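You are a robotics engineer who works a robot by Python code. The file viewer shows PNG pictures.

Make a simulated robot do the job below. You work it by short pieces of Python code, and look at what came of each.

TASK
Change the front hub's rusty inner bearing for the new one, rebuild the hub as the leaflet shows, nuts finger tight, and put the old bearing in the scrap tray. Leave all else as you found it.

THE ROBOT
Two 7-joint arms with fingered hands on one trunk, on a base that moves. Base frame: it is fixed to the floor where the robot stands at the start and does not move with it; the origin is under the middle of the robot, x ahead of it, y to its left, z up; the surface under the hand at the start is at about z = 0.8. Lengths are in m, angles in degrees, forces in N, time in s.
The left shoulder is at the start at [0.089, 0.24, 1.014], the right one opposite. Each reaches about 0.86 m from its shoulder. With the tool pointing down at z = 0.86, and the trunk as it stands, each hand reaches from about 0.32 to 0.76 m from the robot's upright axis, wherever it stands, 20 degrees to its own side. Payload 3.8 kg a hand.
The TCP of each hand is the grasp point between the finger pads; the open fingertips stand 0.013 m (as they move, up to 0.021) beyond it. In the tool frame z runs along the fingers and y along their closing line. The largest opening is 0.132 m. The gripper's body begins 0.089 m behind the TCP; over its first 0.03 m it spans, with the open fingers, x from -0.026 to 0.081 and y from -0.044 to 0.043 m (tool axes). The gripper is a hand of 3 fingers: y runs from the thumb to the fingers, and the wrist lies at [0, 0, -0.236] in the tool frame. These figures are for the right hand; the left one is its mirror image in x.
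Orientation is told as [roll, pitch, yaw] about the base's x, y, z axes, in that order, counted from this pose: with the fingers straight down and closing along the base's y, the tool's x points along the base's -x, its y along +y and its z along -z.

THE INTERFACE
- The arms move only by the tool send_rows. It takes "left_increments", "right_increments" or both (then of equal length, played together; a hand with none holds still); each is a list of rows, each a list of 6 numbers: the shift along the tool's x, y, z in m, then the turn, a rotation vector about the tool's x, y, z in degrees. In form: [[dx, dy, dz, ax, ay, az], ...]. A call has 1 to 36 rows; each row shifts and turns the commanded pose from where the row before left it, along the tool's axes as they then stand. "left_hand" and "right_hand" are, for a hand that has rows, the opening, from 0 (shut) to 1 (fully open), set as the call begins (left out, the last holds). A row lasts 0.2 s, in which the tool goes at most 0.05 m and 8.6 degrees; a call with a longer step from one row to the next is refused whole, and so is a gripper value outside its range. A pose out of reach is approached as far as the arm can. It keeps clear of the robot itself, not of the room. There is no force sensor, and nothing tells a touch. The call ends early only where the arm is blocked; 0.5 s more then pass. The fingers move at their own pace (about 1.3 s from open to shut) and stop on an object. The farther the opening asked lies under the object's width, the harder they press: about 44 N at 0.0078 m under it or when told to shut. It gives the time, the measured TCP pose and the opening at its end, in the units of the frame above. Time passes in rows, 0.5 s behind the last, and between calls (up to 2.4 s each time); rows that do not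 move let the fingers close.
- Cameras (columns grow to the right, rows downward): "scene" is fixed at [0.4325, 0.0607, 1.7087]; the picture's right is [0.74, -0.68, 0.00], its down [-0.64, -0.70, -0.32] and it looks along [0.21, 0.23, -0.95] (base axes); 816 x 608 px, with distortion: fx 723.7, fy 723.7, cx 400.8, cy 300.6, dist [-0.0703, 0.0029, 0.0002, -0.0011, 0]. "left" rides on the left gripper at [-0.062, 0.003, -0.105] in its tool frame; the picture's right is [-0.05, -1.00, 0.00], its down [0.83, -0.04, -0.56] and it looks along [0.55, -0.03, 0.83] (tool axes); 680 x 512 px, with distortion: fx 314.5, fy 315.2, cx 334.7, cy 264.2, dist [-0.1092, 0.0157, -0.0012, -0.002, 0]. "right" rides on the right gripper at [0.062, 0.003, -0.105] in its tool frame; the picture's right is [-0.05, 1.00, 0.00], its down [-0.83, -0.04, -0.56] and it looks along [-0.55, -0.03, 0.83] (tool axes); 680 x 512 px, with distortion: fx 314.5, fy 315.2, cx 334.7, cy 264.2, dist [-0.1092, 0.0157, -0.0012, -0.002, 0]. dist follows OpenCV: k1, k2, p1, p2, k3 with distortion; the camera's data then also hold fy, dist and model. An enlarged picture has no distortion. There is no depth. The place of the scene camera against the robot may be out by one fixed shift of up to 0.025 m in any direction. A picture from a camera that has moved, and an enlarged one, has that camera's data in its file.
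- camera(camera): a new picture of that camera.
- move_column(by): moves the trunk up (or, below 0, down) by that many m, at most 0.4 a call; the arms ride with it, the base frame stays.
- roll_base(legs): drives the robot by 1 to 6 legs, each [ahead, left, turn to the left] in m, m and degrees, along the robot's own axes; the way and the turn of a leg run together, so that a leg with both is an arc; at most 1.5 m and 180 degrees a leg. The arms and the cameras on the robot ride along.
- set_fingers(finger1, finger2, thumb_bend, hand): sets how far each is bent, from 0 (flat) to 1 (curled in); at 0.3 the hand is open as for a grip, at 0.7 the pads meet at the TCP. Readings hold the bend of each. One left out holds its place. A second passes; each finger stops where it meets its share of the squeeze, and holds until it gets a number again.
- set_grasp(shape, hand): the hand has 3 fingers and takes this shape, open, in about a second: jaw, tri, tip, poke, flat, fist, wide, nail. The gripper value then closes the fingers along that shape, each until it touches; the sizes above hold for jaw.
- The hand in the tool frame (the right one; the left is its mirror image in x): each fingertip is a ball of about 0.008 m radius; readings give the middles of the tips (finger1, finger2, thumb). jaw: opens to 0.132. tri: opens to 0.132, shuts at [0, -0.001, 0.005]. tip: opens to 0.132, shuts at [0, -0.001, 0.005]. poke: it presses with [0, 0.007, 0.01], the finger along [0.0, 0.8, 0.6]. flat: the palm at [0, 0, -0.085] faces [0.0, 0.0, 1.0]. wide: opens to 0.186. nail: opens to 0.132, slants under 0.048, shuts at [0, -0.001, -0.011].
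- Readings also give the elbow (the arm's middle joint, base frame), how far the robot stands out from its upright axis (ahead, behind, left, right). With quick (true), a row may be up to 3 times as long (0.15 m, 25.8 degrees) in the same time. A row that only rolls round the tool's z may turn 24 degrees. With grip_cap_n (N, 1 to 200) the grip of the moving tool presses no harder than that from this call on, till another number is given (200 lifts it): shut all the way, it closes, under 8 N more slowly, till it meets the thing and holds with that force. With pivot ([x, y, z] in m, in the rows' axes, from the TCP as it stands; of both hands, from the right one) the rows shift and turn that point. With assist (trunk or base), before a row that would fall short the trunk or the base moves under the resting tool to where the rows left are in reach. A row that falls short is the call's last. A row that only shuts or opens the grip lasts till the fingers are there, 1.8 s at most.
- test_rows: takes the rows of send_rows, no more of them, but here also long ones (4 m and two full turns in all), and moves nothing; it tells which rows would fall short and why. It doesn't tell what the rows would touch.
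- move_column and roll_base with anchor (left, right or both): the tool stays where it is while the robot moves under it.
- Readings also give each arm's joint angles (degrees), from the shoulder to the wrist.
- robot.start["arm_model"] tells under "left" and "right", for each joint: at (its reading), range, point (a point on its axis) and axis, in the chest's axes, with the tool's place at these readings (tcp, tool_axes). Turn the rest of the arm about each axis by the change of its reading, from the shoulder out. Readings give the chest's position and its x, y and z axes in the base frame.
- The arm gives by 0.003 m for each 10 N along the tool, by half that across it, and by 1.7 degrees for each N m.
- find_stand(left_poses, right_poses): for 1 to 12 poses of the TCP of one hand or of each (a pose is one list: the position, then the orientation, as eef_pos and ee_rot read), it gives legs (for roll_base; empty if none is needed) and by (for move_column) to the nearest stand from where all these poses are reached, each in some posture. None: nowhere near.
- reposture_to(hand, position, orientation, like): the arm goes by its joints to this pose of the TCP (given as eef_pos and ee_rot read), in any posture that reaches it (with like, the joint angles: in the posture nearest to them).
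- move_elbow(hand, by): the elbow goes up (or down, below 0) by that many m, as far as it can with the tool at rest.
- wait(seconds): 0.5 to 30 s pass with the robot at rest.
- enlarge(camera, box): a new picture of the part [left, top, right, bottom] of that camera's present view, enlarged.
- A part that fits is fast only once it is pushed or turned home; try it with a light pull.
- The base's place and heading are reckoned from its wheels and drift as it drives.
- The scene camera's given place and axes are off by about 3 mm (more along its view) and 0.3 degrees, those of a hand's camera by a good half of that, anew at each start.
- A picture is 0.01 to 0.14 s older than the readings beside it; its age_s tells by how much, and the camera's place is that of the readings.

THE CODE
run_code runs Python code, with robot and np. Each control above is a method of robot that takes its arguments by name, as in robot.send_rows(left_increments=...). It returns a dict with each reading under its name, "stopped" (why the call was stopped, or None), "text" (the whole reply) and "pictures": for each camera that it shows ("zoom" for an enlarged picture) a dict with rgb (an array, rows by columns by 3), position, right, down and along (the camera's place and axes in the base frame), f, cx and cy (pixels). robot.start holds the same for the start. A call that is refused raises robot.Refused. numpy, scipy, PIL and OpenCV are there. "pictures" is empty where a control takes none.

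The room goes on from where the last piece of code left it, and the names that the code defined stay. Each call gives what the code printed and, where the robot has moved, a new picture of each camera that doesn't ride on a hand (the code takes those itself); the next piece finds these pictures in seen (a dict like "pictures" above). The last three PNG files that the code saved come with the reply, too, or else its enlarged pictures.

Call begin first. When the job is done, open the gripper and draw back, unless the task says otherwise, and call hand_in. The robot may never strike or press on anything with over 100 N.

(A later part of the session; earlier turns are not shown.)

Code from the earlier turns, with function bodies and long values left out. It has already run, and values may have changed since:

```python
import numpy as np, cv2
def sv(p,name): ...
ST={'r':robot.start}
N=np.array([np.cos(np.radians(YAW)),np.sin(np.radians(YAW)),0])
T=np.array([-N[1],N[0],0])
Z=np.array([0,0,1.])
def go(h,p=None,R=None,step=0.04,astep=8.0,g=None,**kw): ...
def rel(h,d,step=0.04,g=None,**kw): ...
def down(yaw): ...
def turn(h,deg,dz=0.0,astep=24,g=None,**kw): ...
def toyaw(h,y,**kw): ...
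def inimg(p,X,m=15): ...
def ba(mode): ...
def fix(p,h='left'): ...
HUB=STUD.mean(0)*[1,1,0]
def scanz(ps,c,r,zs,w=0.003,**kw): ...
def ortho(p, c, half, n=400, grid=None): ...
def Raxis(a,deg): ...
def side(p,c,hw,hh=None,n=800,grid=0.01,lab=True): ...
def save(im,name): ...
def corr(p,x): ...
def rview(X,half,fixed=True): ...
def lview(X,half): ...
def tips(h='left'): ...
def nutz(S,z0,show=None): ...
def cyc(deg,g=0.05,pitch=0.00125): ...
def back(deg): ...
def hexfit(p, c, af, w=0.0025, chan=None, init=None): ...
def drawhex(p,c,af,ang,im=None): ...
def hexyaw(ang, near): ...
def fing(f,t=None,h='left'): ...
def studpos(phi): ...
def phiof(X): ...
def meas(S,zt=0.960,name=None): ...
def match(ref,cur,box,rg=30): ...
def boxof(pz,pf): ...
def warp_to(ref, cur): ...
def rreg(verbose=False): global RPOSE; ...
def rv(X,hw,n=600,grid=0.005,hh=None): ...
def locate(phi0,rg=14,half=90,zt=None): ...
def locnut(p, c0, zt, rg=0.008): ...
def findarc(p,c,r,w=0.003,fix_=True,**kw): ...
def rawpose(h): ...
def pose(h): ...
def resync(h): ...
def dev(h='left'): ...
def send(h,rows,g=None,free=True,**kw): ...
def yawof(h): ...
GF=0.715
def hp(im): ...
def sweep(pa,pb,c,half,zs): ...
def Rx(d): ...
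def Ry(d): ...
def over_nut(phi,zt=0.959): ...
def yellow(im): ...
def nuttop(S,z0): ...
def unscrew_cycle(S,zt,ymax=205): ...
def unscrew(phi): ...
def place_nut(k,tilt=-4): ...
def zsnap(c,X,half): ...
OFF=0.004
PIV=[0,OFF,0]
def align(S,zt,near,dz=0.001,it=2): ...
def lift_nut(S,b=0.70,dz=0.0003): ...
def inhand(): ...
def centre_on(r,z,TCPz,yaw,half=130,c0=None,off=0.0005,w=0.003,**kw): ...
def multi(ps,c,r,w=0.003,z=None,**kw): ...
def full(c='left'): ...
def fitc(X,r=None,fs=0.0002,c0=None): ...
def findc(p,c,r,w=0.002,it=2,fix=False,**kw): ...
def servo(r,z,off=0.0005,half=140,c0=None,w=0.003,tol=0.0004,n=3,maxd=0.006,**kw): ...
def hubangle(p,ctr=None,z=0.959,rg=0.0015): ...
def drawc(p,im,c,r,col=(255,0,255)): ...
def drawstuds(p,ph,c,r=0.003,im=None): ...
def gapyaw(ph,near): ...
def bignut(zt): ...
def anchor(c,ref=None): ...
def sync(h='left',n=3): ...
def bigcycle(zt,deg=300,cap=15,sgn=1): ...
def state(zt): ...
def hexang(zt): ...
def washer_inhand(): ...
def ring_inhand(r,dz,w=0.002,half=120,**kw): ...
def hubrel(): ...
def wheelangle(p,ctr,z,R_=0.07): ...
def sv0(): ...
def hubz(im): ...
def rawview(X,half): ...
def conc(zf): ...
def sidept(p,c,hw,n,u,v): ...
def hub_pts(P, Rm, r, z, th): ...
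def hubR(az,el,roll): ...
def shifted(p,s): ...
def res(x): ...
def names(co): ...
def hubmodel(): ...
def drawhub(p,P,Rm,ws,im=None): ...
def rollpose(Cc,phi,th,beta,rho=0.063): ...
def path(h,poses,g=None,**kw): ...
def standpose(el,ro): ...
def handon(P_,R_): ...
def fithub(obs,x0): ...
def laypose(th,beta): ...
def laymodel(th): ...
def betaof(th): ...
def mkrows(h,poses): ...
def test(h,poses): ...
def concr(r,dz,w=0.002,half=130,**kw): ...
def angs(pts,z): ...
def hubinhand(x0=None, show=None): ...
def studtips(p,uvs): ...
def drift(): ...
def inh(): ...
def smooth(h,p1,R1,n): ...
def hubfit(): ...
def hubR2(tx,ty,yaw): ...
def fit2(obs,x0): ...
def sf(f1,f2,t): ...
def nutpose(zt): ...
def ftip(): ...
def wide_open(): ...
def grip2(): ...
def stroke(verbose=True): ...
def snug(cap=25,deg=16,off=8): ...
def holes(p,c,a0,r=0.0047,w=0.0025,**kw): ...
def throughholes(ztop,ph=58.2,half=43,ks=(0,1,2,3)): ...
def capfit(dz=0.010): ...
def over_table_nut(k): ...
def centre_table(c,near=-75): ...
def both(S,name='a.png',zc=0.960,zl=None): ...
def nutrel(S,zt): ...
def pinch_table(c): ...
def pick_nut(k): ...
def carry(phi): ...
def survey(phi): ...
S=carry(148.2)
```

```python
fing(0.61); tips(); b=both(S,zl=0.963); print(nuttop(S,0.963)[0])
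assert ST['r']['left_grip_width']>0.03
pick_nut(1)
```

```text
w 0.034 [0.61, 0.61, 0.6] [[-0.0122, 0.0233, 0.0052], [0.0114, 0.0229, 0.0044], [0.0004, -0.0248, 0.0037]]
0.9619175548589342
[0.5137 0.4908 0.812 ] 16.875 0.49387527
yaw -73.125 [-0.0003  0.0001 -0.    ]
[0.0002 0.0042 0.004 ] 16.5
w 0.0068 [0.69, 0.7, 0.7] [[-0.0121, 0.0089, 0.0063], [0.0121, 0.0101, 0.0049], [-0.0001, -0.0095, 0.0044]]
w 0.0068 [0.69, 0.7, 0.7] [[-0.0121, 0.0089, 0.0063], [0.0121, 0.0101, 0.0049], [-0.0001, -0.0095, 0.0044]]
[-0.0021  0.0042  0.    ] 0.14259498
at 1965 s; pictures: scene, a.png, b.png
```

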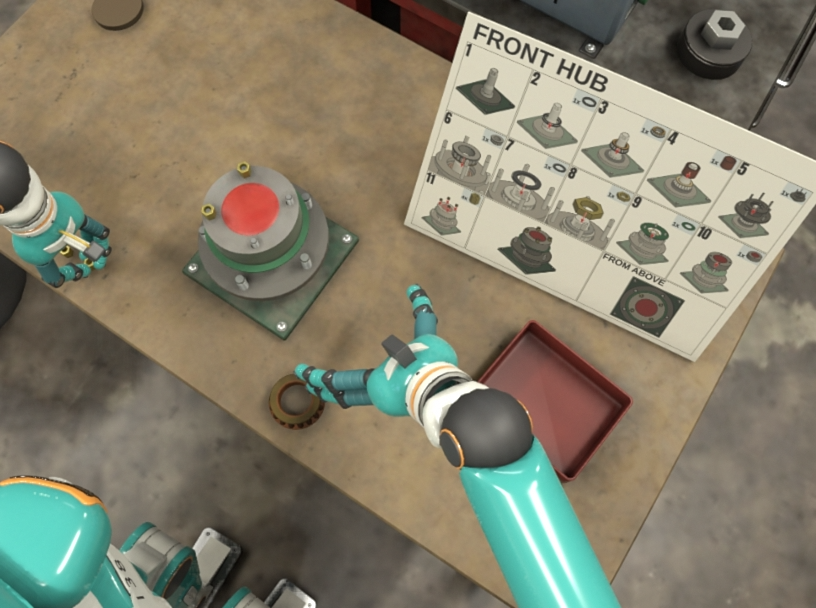

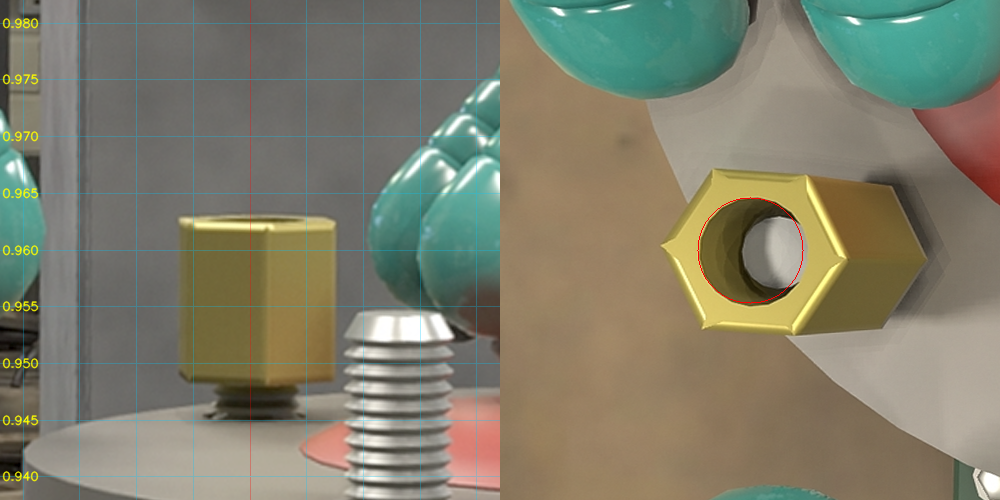

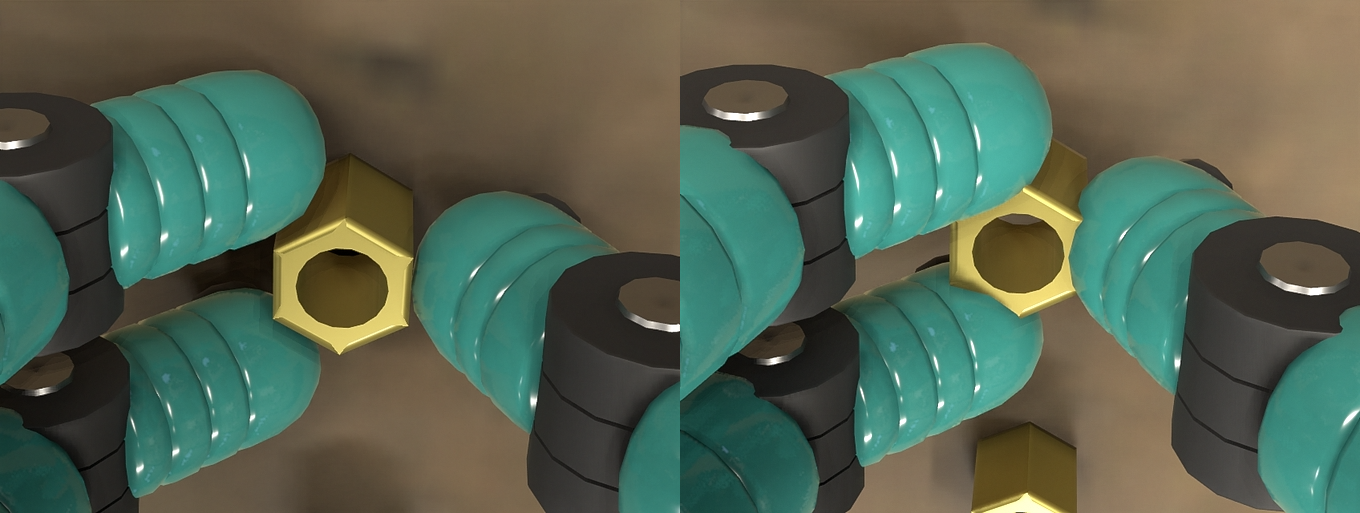

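```python
S=carry(328.2); survey(328.2)
```

```text
w 0.0068 [0.69, 0.7, 0.7] [[-0.0118, 0.0095, 0.0044], [0.0121, 0.0101, 0.0049], [0.0001, -0.0088, 0.0051]]
[0.0001 0.     0.0015]
at 1972 s; pictures: scene, b.png, a.png
```

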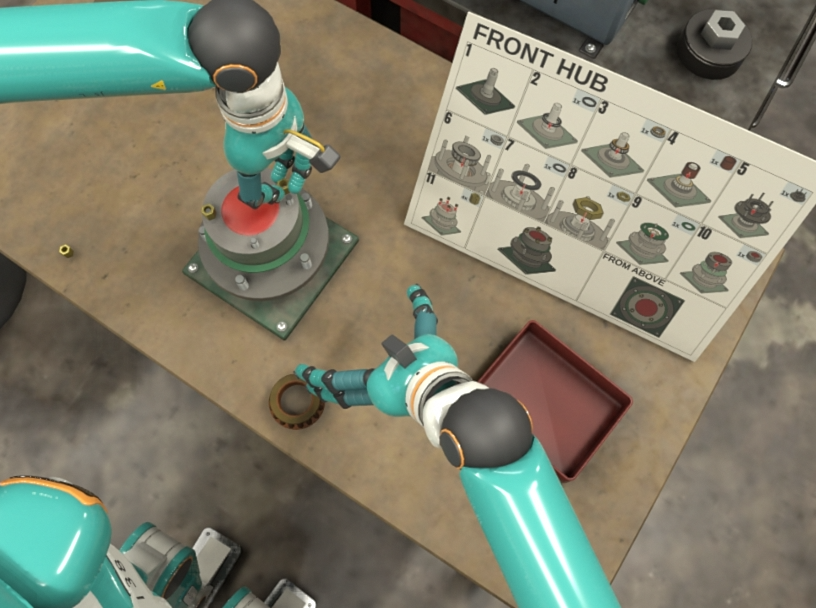

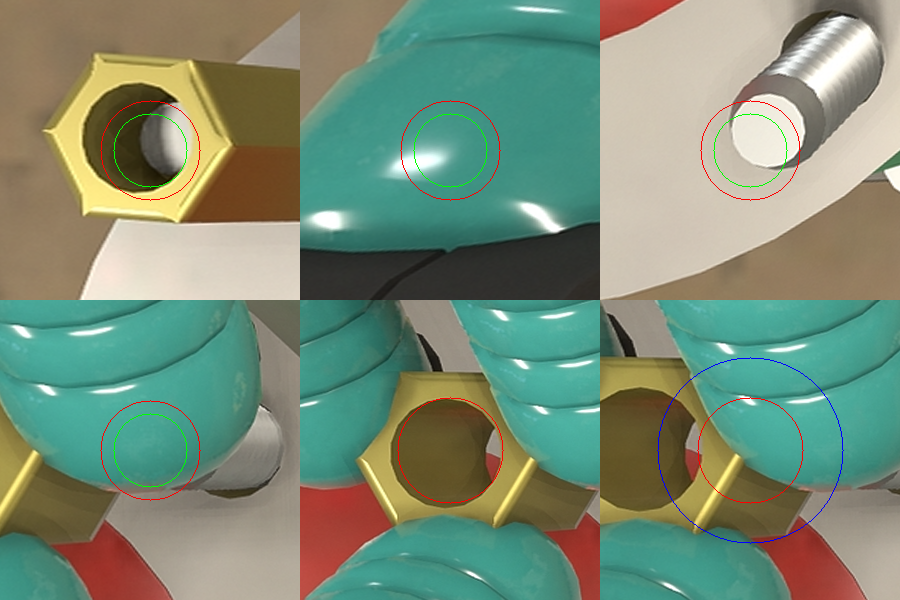

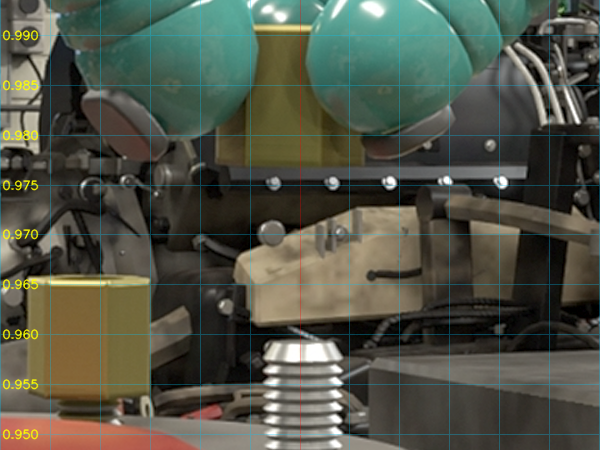

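```python
rel('left',0.00085*N-0.0011*T-0.015*Z,step=0.004,free=False); print(pose('left')[0],dev()); both(S);
```

```text
[0.5924 0.4308 0.977 ] [-0.0009  0.0001  0.002 ]
at 1973 s; pictures: scene, a.png
```

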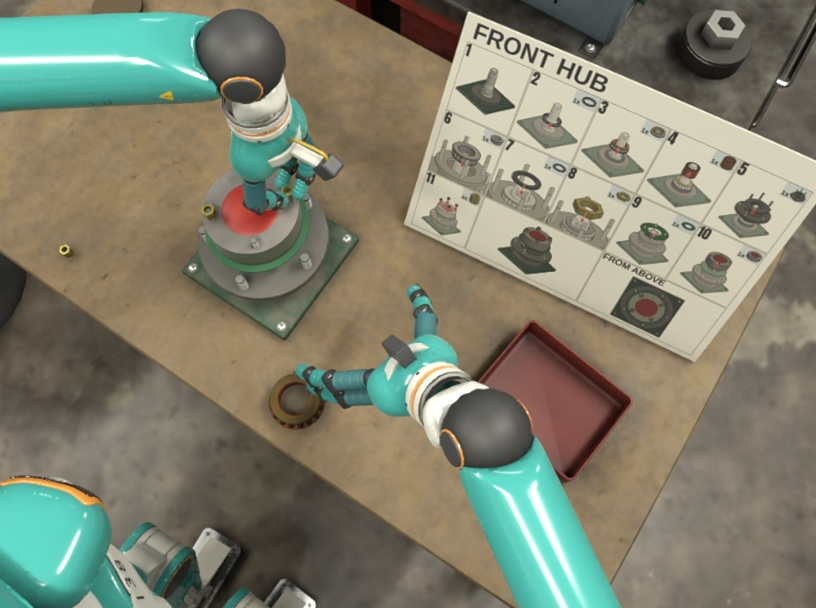

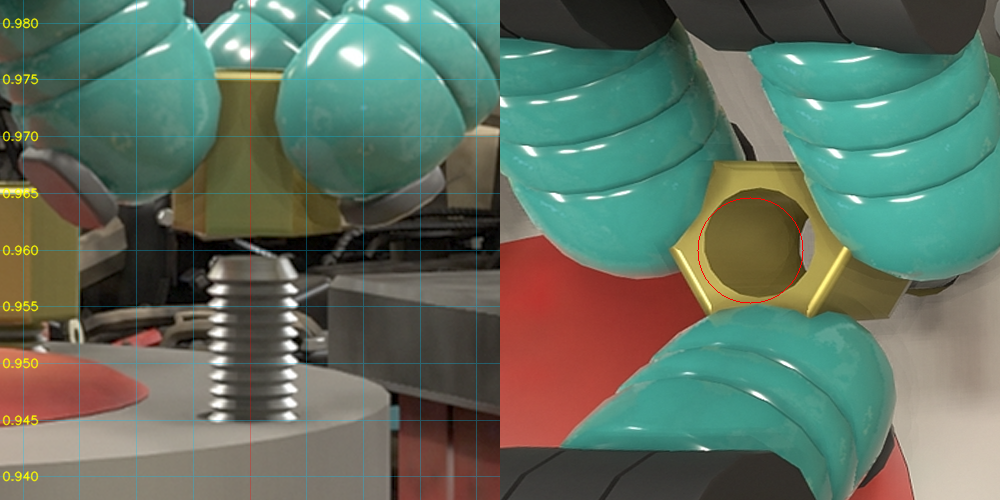

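```python
rel('left',-0.0002*N-0.0115*Z,step=0.001,free=False); print(pose('left')[0],dev()); tips(); both(S);
```

```text
[0.5922 0.4308 0.9655] [-0.0009 -0.0006  0.0006]
w 0.0083 [0.69, 0.69, 0.7] [[-0.0123, 0.0099, 0.0064], [0.0132, 0.0105, 0.0064], [-0.0004, -0.0104, 0.0046]]
at 1976 s; pictures: scene, a.png
```

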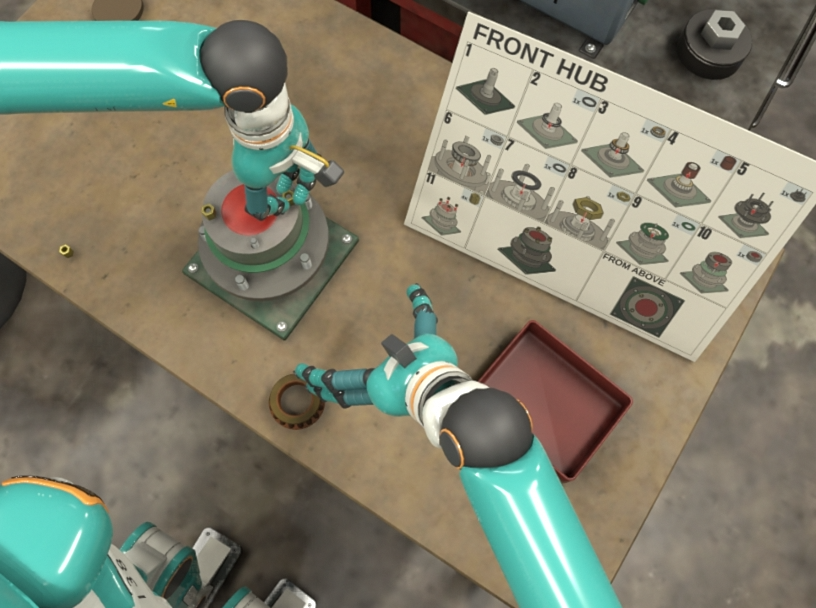

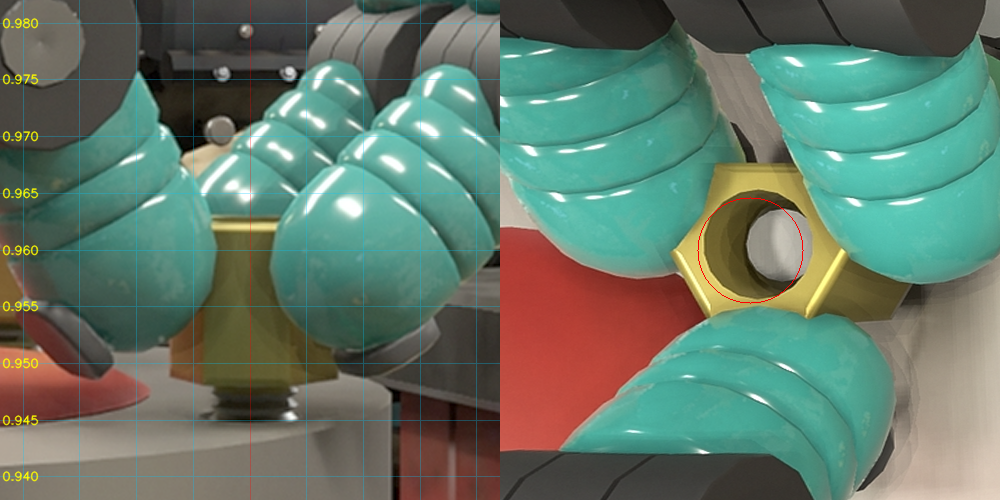

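```python
fing(0.61); tips(); b=both(S,zl=0.963); print(nuttop(S,0.963)[0])
assert ST['r']['left_grip_width']>0.03
pick_nut(0)
```

```text
w 0.0345 [0.61, 0.61, 0.6] [[-0.0119, 0.0231, 0.0055], [0.0113, 0.0228, 0.0052], [-0.0003, -0.0256, 0.0039]]
0.9618172413793102
[0.5096 0.5395 0.812 ] 13.500000000000002 0.51090837
yaw -76.5 [ 0.0002 -0.0005 -0.    ]
[-0.0003  0.0042  0.004 ] 13.687500000000002
w 0.0072 [0.69, 0.69, 0.7] [[-0.0118, 0.0087, 0.0043], [0.0122, 0.0088, 0.0043], [-0.0003, -0.0101, 0.0049]]
w 0.0072 [0.69, 0.69, 0.7] [[-0.0118, 0.0087, 0.0043], [0.0122, 0.0088, 0.0043], [-0.0003, -0.0101, 0.0049]]
[-0.002   0.0033  0.    ] 0.2567715
at 1993 s; pictures: scene, a.png, b.png
```

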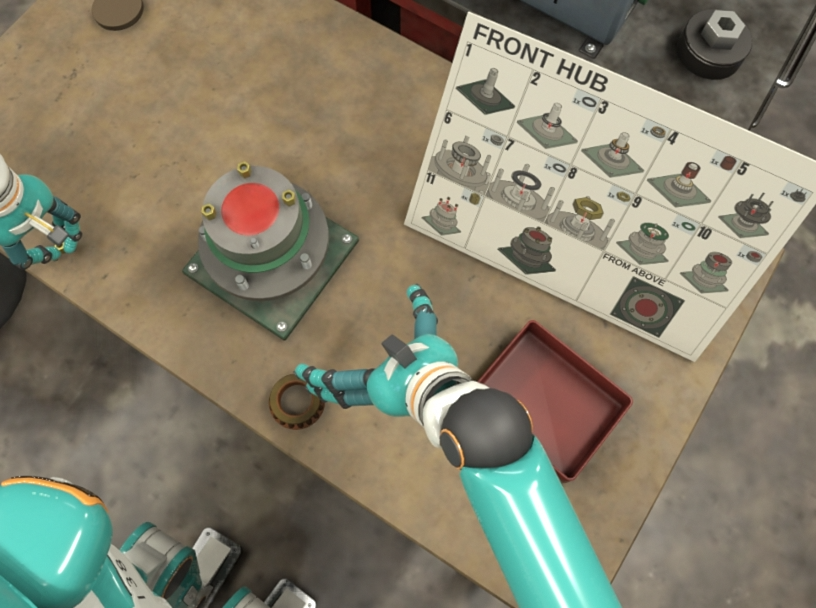

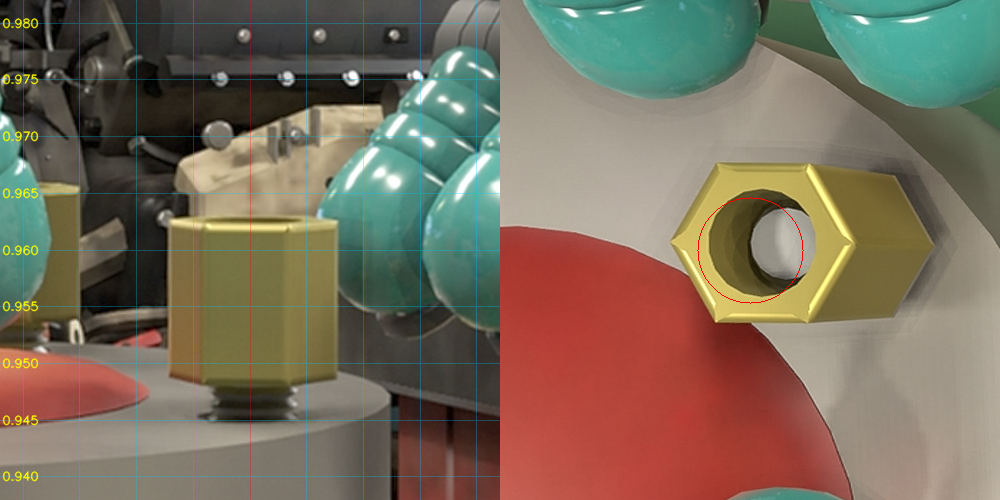

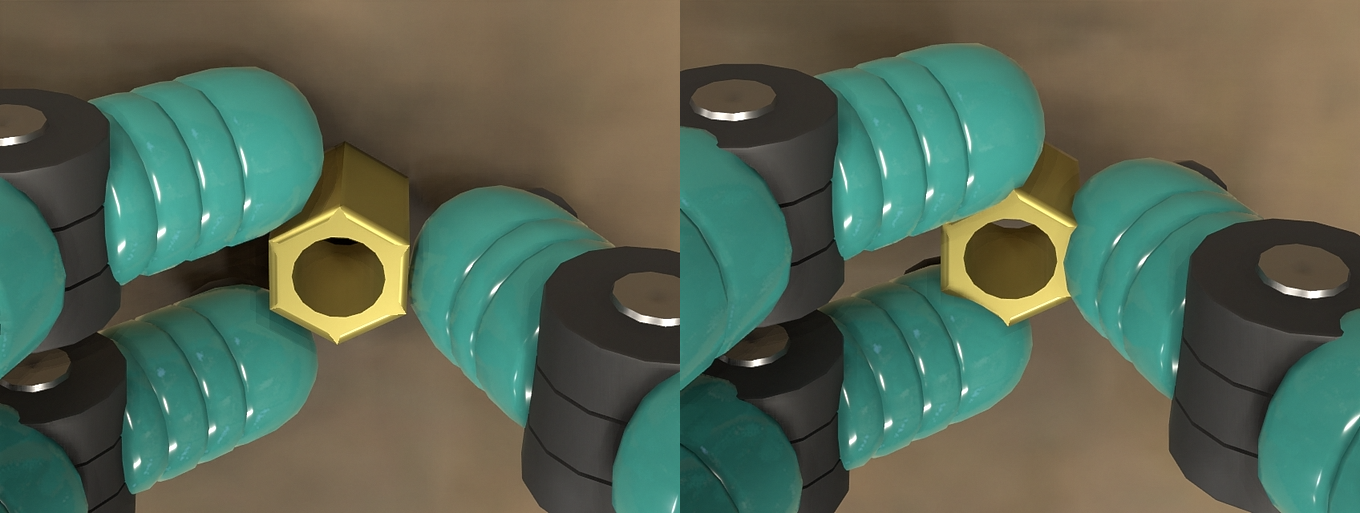

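```python
S=carry(238.2); survey(238.2)
```

```text
w 0.0069 [0.7, 0.7, 0.7] [[-0.0118, 0.0087, 0.0043], [0.0122, 0.0088, 0.0043], [-0.0003, -0.0101, 0.0049]]
[-0.0009 -0.0003 -0.0005]
at 2000 s; pictures: scene, b.png, a.png
```

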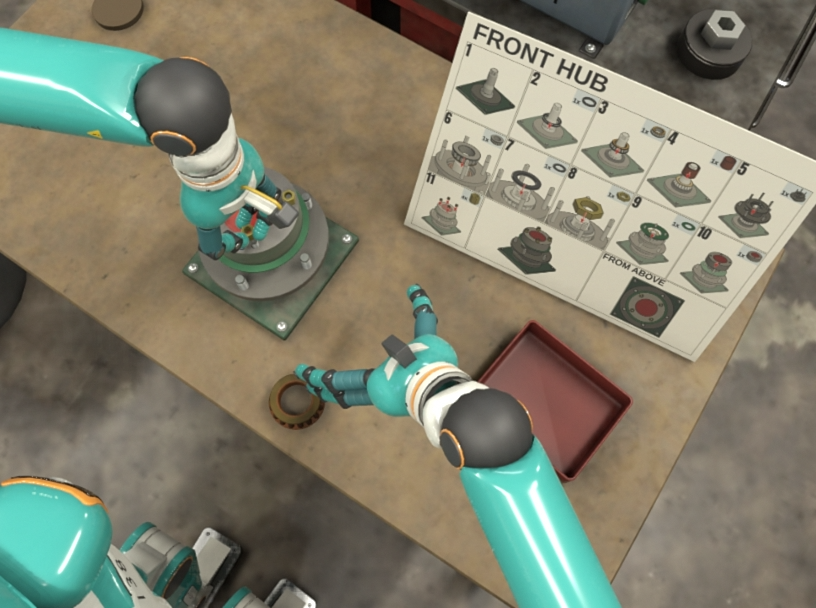

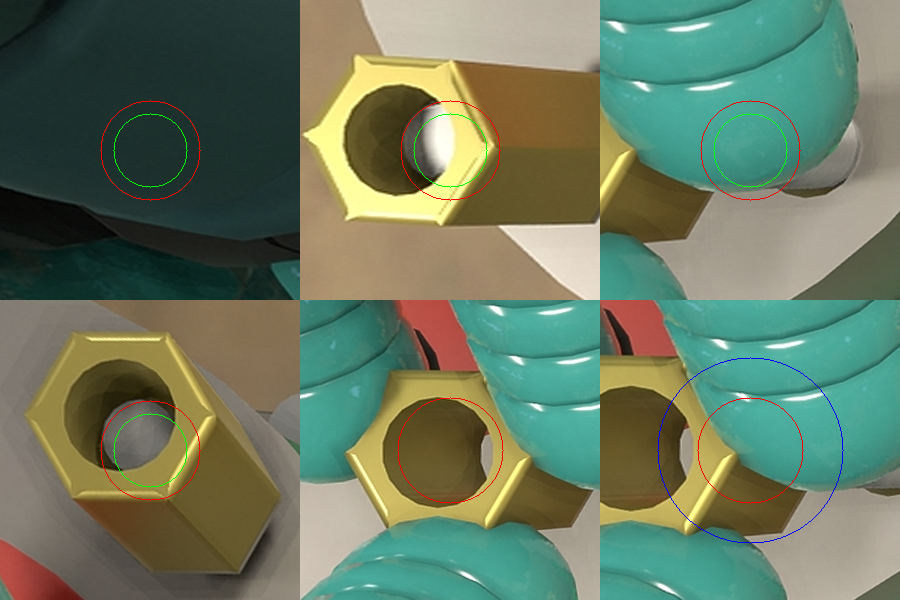

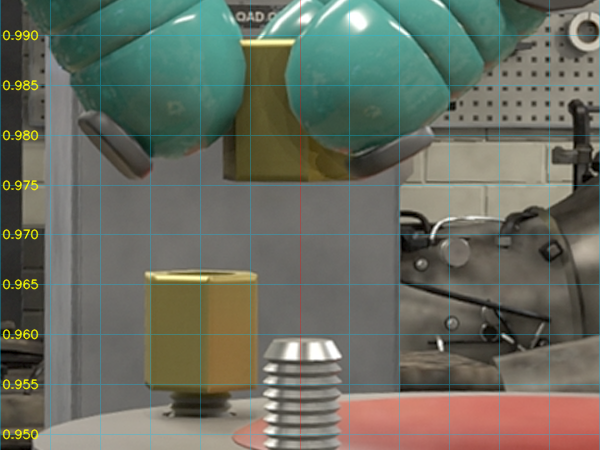

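```python
rel('left',0.0007*N+0.0001*T-0.0135*Z,step=0.004,free=False); print(pose('left')[0],dev()); both(S);
```

```text
[0.5286 0.4171 0.9785] [-0.0003 -0.0006 -0.0003]
at 2002 s; pictures: scene, a.png
```

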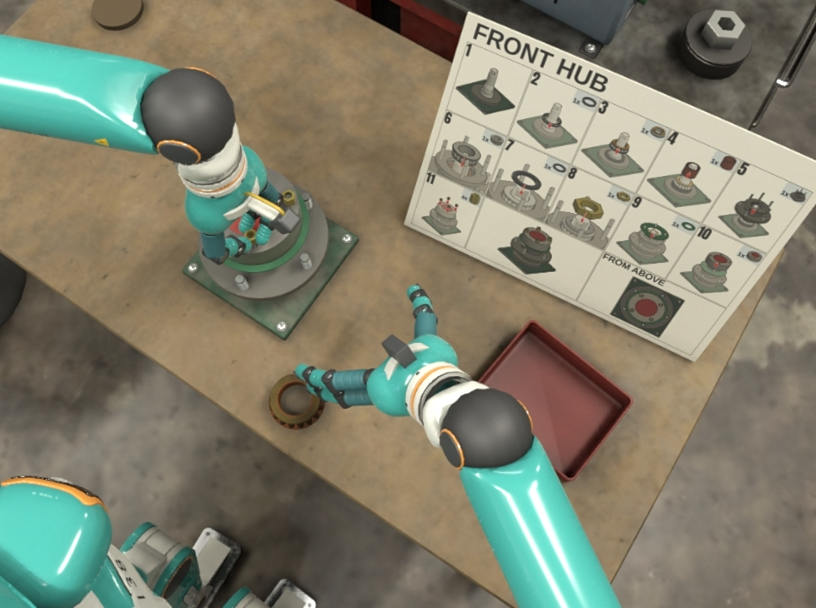

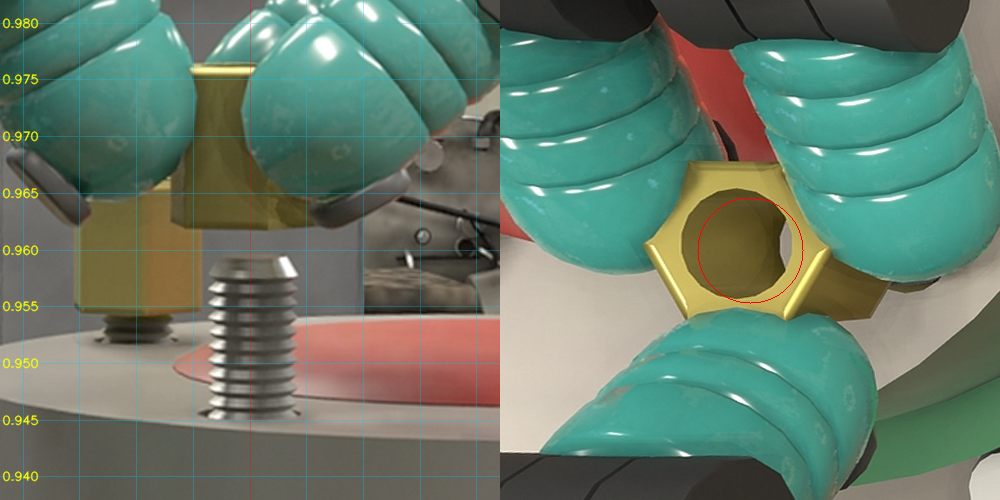

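```python
rel('left',0.0003*N-0.011*Z,step=0.001,free=False); print(pose('left')[0],dev()); tips(); both(S);
```

```text
[0.5289 0.4172 0.9675] [ 0.0003 -0.0008 -0.0014]
w 0.0069 [0.7, 0.7, 0.7] [[-0.0118, 0.0087, 0.0043], [0.0122, 0.0088, 0.0043], [0.0003, -0.0081, 0.0034]]
at 2004 s; pictures: scene, a.png
```

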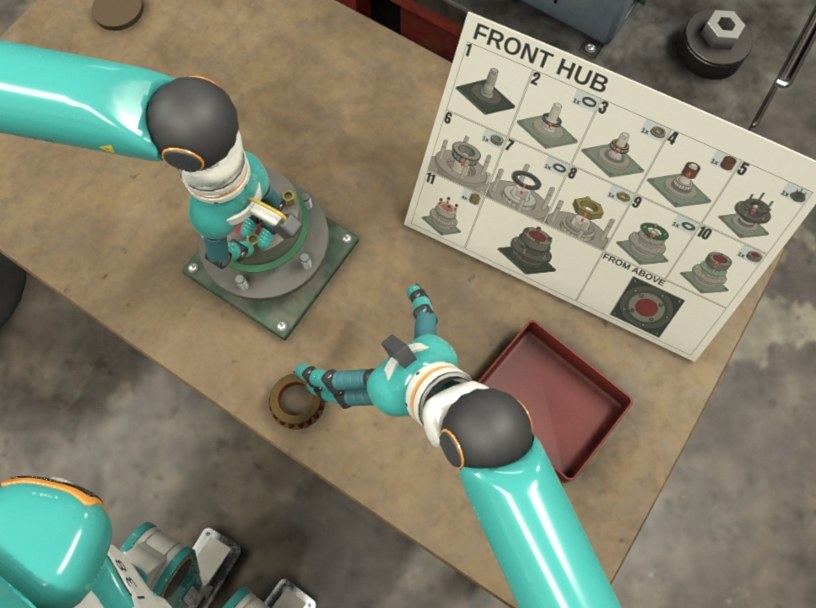

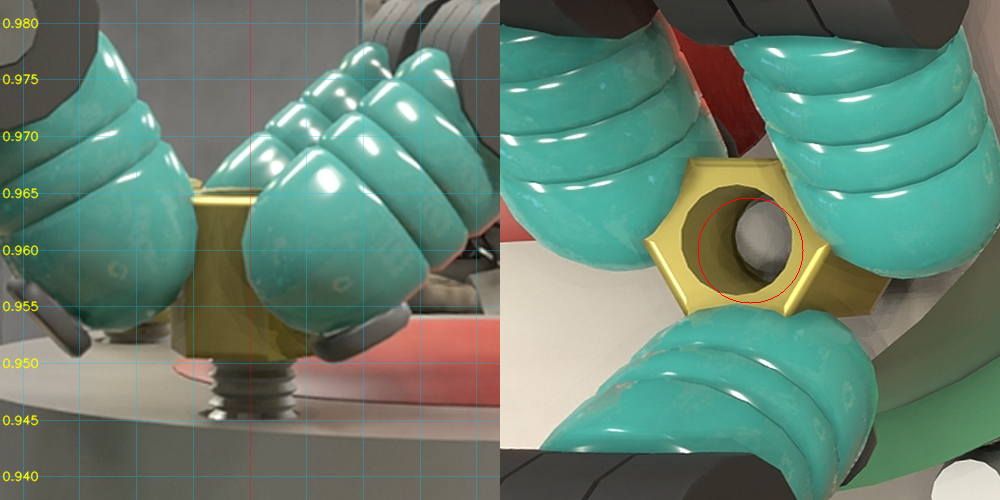

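```python
fing(0.61); tips(); print('start',nuttop(S,0.963)[0])
def screw_cycle(S,zt,ymin=-95,gf=None,maxdeg=400):
    gf=gf or GF
    p0,R=pose('left')
    if p0[2]<0.968: rel('left',[0,0,0.968-p0[2]],step=0.003,free=False)
    turn('left',175-yawof('left'),pivot=PIV)
    zt_=max(0.9628,zt+0.002)
    c,ang,p=nutrel(S,zt); y=hexyaw(ang,175); toyaw('left',y,pivot=PIV,free=False); R=down(y)
    go('left',np.r_[c[:2],zt_]-R[:,1]*OFF,R,step=0.004)
    for k in range(3):
        c,ang,p=nutrel(c,zt); tp,R=pose('left'); e=(c-tp-R[:,1]*OFF)*[1,1,0]
        if np.linalg.norm(e)<0.0005: break
        assert np.linalg.norm(e)<0.004
        rel('left',e,free=False)
    a0=ang; fing(gf); w0=ST['r']['left_grip_width']; deg=min(y-ymin,maxdeg)
    dz=-min(0.00125*deg/360,max(0,zt_-0.9628))
    turn('left',-deg,dz=dz,astep=20,pivot=PIV,free=False); w1=ST['r']['left_grip_width']; d=dev()
    fing(0.61)
    p=lview(np.r_[c[:2],zt],70); S2,ang,sc=locnut(p,c,max(0.959,zt-0.0008),rg=0.01); z,im=nuttop(S2,zt)
    print('deg %.0f w %.4f %.4f top %.4f phi %.1f ang %.1f->%.1f lag %.0f sc %.2f'%(deg,w0,w1,z,phiof(S2),a0,ang,(ang-(a0-deg)+30)%60-30,sc),d)
    return S2,z,im
S,z,im=screw_cycle(S,0.9625); both(S,zl=z);
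```

```text
w 0.034 [0.61, 0.61, 0.61] [[-0.0114, 0.0231, 0.0065], [0.0124, 0.0227, 0.0048], [0.0007, -0.0238, 0.0044]]
start 0.9622184952978056
deg 256 w 0.0047 0.0049 top 0.9614 phi -122.3 ang 11.1->55.1 lag -0 sc 0.74 [-0.0006 -0.0015 -0.0002]
at 2015 s; pictures: scene, a.png
```

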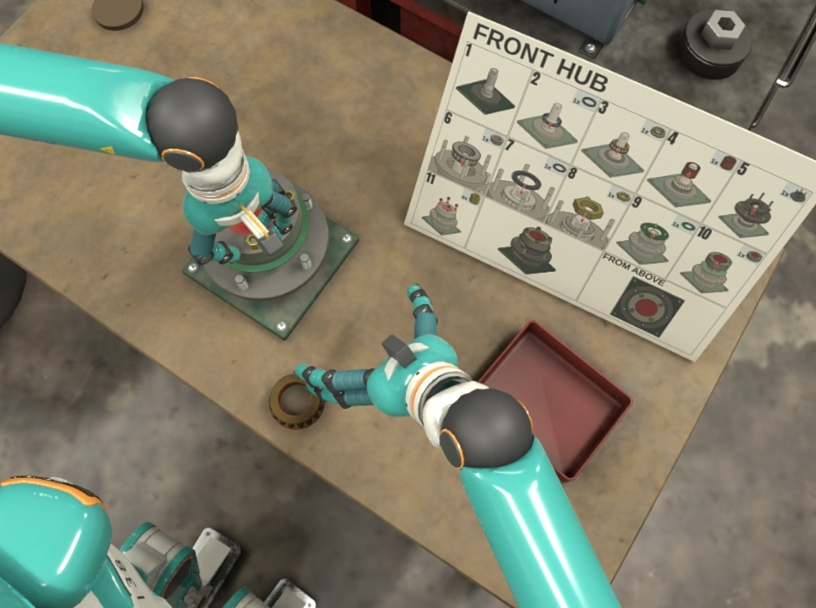

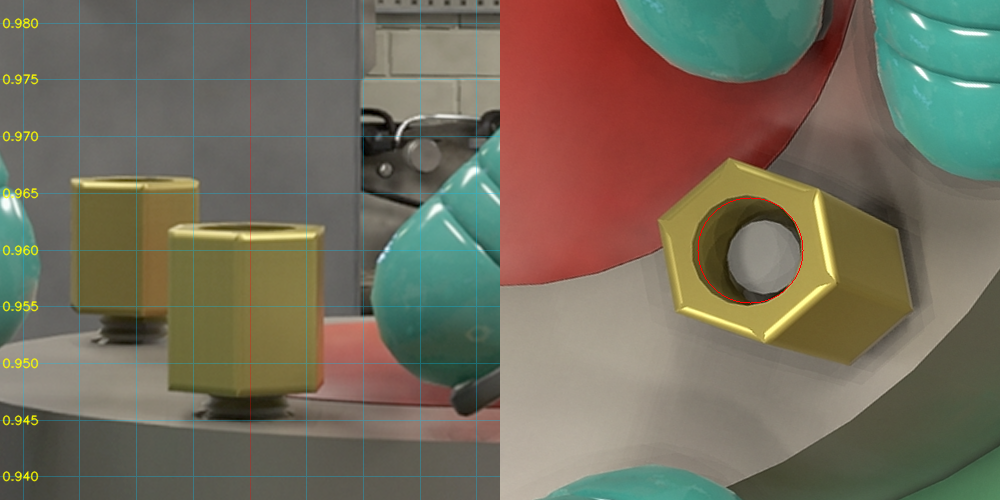

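```python
ims=[]
for i in range(2):
    S,z,im=screw_cycle(S,z+0.0002); ims.append(im)
NS={238:(S.copy(),z)}
both(S,zl=z);
```

```text
deg 241 w 0.0048 0.0057 top 0.9605 phi -123.0 ang 58.5->58.7 lag 2 sc 0.77 [ 0.0022 -0.0008 -0.0013]
deg 243 w 0.0047 0.0058 top 0.9593 phi -123.1 ang 58.5->57.9 lag 3 sc 0.80 [ 0.0002  0.0012 -0.0018]
at 2039 s; pictures: scene, a.png
```

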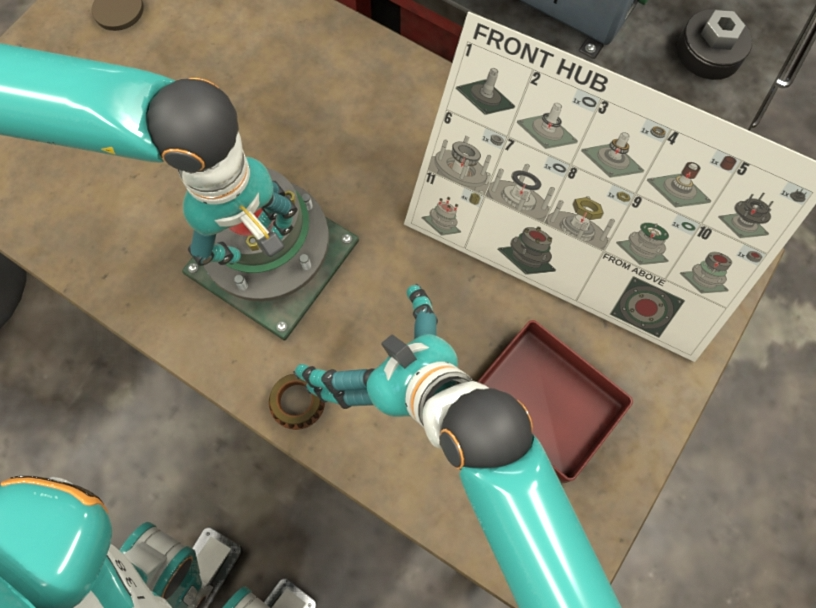

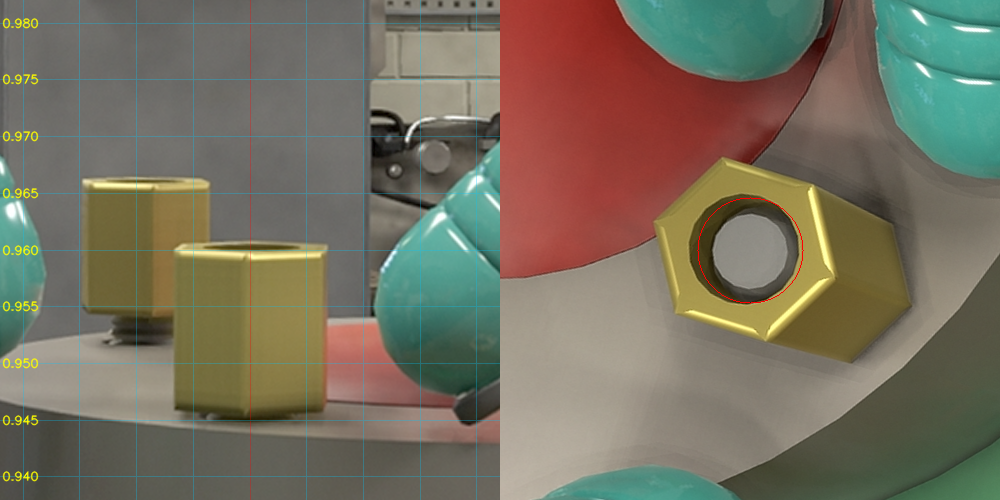

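```python
def goto_nut(phi,zt):
    p0,R=pose('left'); go('left',np.r_[p0[:2],0.995],R,step=0.012)
    S=studpos(phi); R=down(yawof('left'))
    go('left',np.r_[S[:2],0.995]+R[:,0]*0.002-R[:,1]*0.002,R,step=0.025); sync('left')
    go('left',np.r_[S[:2],0.980]-R[:,1]*0.003,R,step=0.008)
    p=lview(np.r_[S[:2],zt],80); c,ang,sc=locnut(p,S,zt,rg=0.008); print('found',phiof(c),np.linalg.norm((c-HUB)[:2]),sc)
    assert sc>0.25 and np.linalg.norm((c-S)[:2])<0.005
    go('left',np.r_[c[:2],0.970]-R[:,1]*OFF,R,step=0.005); return c
S=goto_nut(57.2,0.9625); z=0.9622
for i in range(3):
    S,z,im=screw_cycle(S,z+0.0002)
NS[58]=(S.copy(),z); both(S,zl=z);
```

```text
found 56.61225889757639 0.04482928488133478 0.72108847
deg 255 w 0.0049 0.0055 top 0.9614 phi 57.9 ang 9.8->57.4 lag 2 sc 0.74 [ 0.0007 -0.0002 -0.0016]
deg 244 w 0.0047 0.0057 top 0.9597 phi 57.7 ang 57.0->6.9 lag 13 sc 0.77 [ 0.0012  0.0005 -0.0017]
deg 252 w 0.0010 0.0001 top 0.9601 phi 62.7 ang 6.4->19.5 lag 25 sc 0.81 [-0.0041 -0.0017  0.0005]
at 2076 s; pictures: scene, a.png
```

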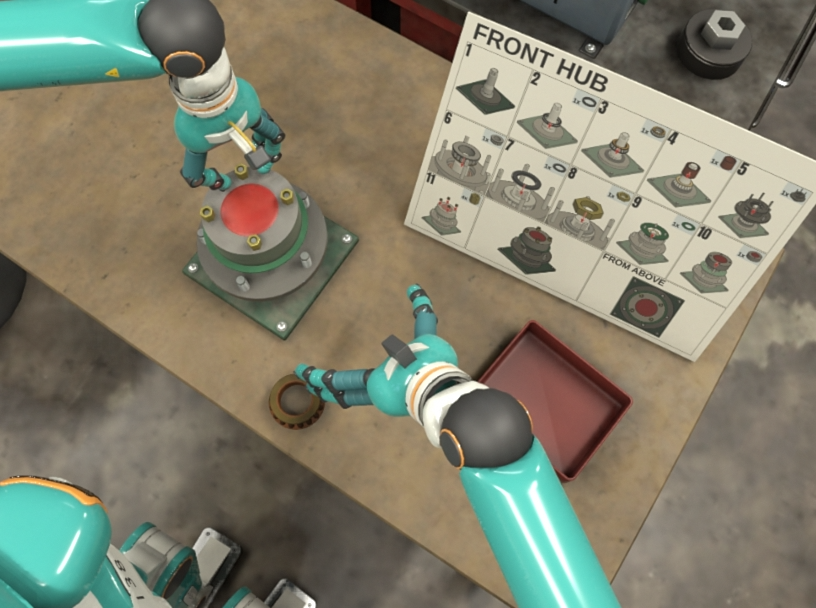

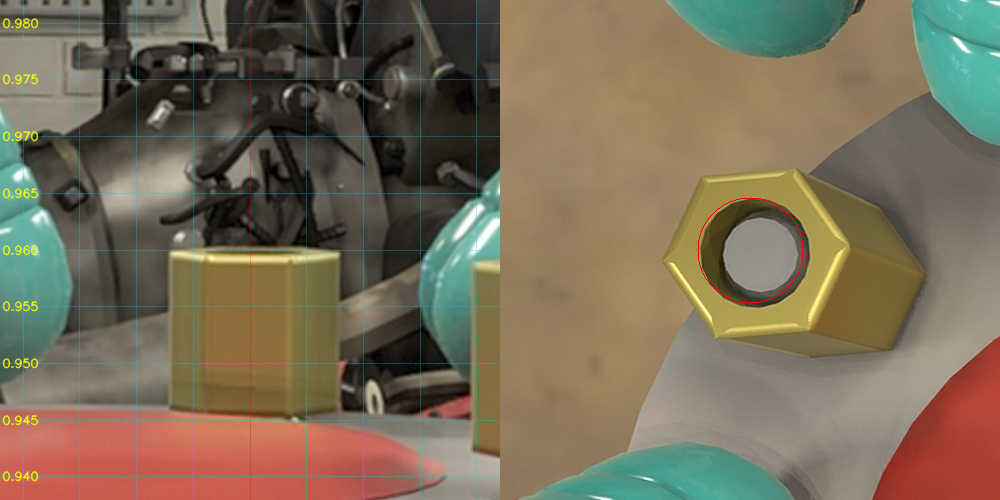

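```python
def stroke(S,zt,ztcp=None,deg=180,gf=None,astep=20,verbose=True):
    gf=gf or GF; ph=phiof(S); near=ph%180
    p0,R=pose('left')
    if p0[2]<0.969: rel('left',[0,0,0.969-p0[2]],step=0.0035,free=False)
    turn('left',near-yawof('left'),pivot=PIV)
    zt_=ztcp or max(0.9618,zt+0.0015)
    c,ang,p=nutrel(S,zt); y=hexyaw(ang,near); toyaw('left',y,pivot=PIV,free=False); R=down(y)
    go('left',np.r_[c[:2],zt_]-R[:,1]*OFF,R,step=0.004)
    for k in range(3):
        c,ang,p=nutrel(c,zt); tp,R=pose('left'); e=(c-tp-R[:,1]*OFF)*[1,1,0]
        if np.linalg.norm(e)<0.0005: break
        assert np.linalg.norm(e)<0.004
        rel('left',e,free=False)
    a0=ang; fing(gf); w0=ST['r']['left_grip_width']
    if w0<0.0028:
        tips(); both(c,zl=zt); fing(0.61); raise Exception('poor pinch')
    deg=min(deg,y+120)
    dz=-min(0.00125*deg/360,max(0,zt_-0.9618))
    turn('left',-deg,dz=dz,astep=astep,pivot=PIV,free=False); w1=ST['r']['left_grip_width']; d=dev()
    fing(0.61)
    p=lview(np.r_[c[:2],zt],70); S2,ang,sc=locnut(p,c,max(0.959,zt-0.0006),rg=0.01); z,im=nuttop(S2,zt)
    print('deg %.0f w %.4f %.4f top %.4f phi %.1f ang %.1f->%.1f lag %.0f sc %.2f'%(deg,w0,w1,z,phiof(S2),a0,ang,(ang-(a0-deg)+30)%60-30,sc),d)
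    return S2,z,im
S=goto_nut(152.7,0.9625); z=0.9624
for i in range(4):
    S,zz,im=stroke(S,z); z-=0.000625
NS[148]=(S.copy(),z); both(S,zl=z);
```

```text
found 150.30281538281392 0.049054514599545164 0.7357421
deg 180 w 0.0046 0.0056 top 0.9621 phi 149.9 ang 12.4->20.2 lag 8 sc 0.80 [-0.0005 -0.0012 -0.    ]
deg 180 w 0.0045 0.0057 top 0.9616 phi 150.7 ang 19.3->24.0 lag 5 sc 0.80 [-0.0003 -0.     -0.0008]
deg 180 w 0.0049 0.0064 top 0.9608 phi 150.0 ang 23.8->25.1 lag 1 sc 0.85 [-0.0007  0.0004  0.0014]
w 0.0001 [0.75, 0.7, 0.73] [[-0.0123, -0.0008, -0.0003], [0.0126, 0.0082, 0.0056], [0.0, -0.0029, 0.0013]]
Traceback (most recent call last):
  File "code246", line 26, in <module>
    S,zz,im=stroke(S,z); z-=0.000625
            ~~~~~~^^^^^
  File "code246", line 16, in stroke
    tips(); both(c,zl=zt); fing(0.61); raise Exception('poor pinch')
                                       ^^^^^^^^^^^^^^^^^^^^^^^^^^^^^
Exception: poor pinch
at 2117 s; pictures: scene, a.png
```

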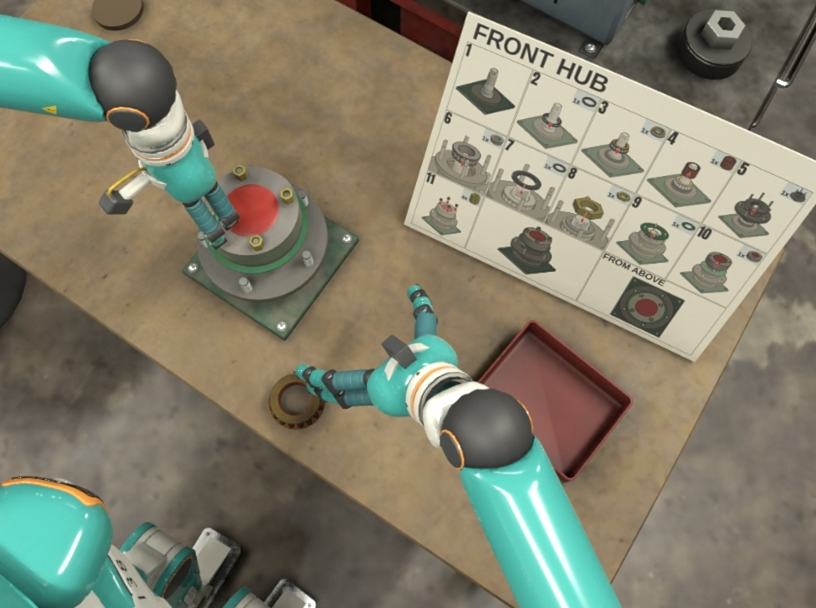

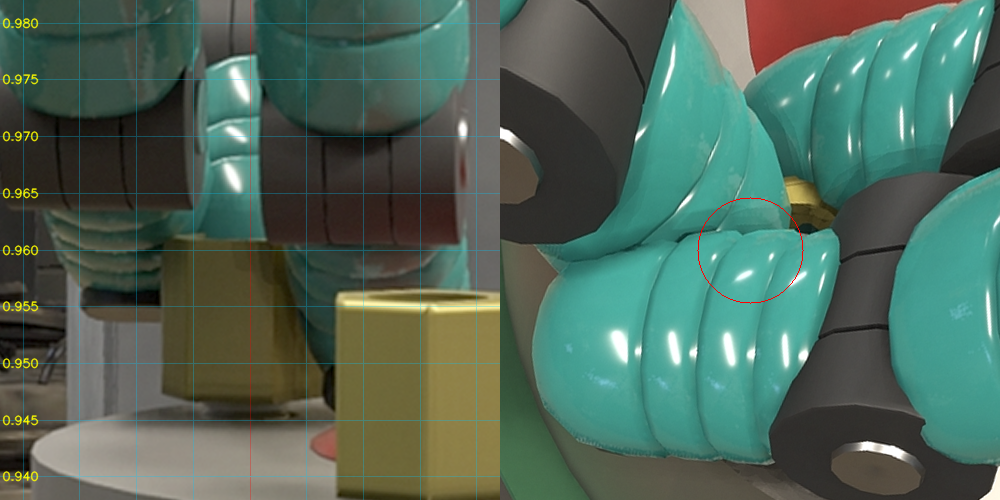

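```python
tips(); print(pose('left')[0],dev(),yawof('left'))
tp,R=pose('left'); p=lview(np.r_[tp[:2],0.961],90); c,ang,sc=locnut(p,tp+R[:,1]*0.004,0.9608,rg=0.012); print(phiof(c),np.linalg.norm((c-HUB)[:2]),R.T@(c-tp),ang,sc); sv(p,'b.png'); both(c,zl=0.9608);
```

```text
w 0.0415 [0.56, 0.68, 0.61] [[-0.0126, 0.0322, 0.0061], [0.0116, 0.0128, 0.0041], [-0.0007, -0.0243, 0.0042]]
[0.515  0.4848 0.9619] [-0.0002 -0.0007 -0.0007] 178.40003280119691
153.3126213069644 0.04725805071840938 [-0.001   0.0067  0.0011] 5.8125 0.7292398
at 2117 s; pictures: b.png, a.png
```

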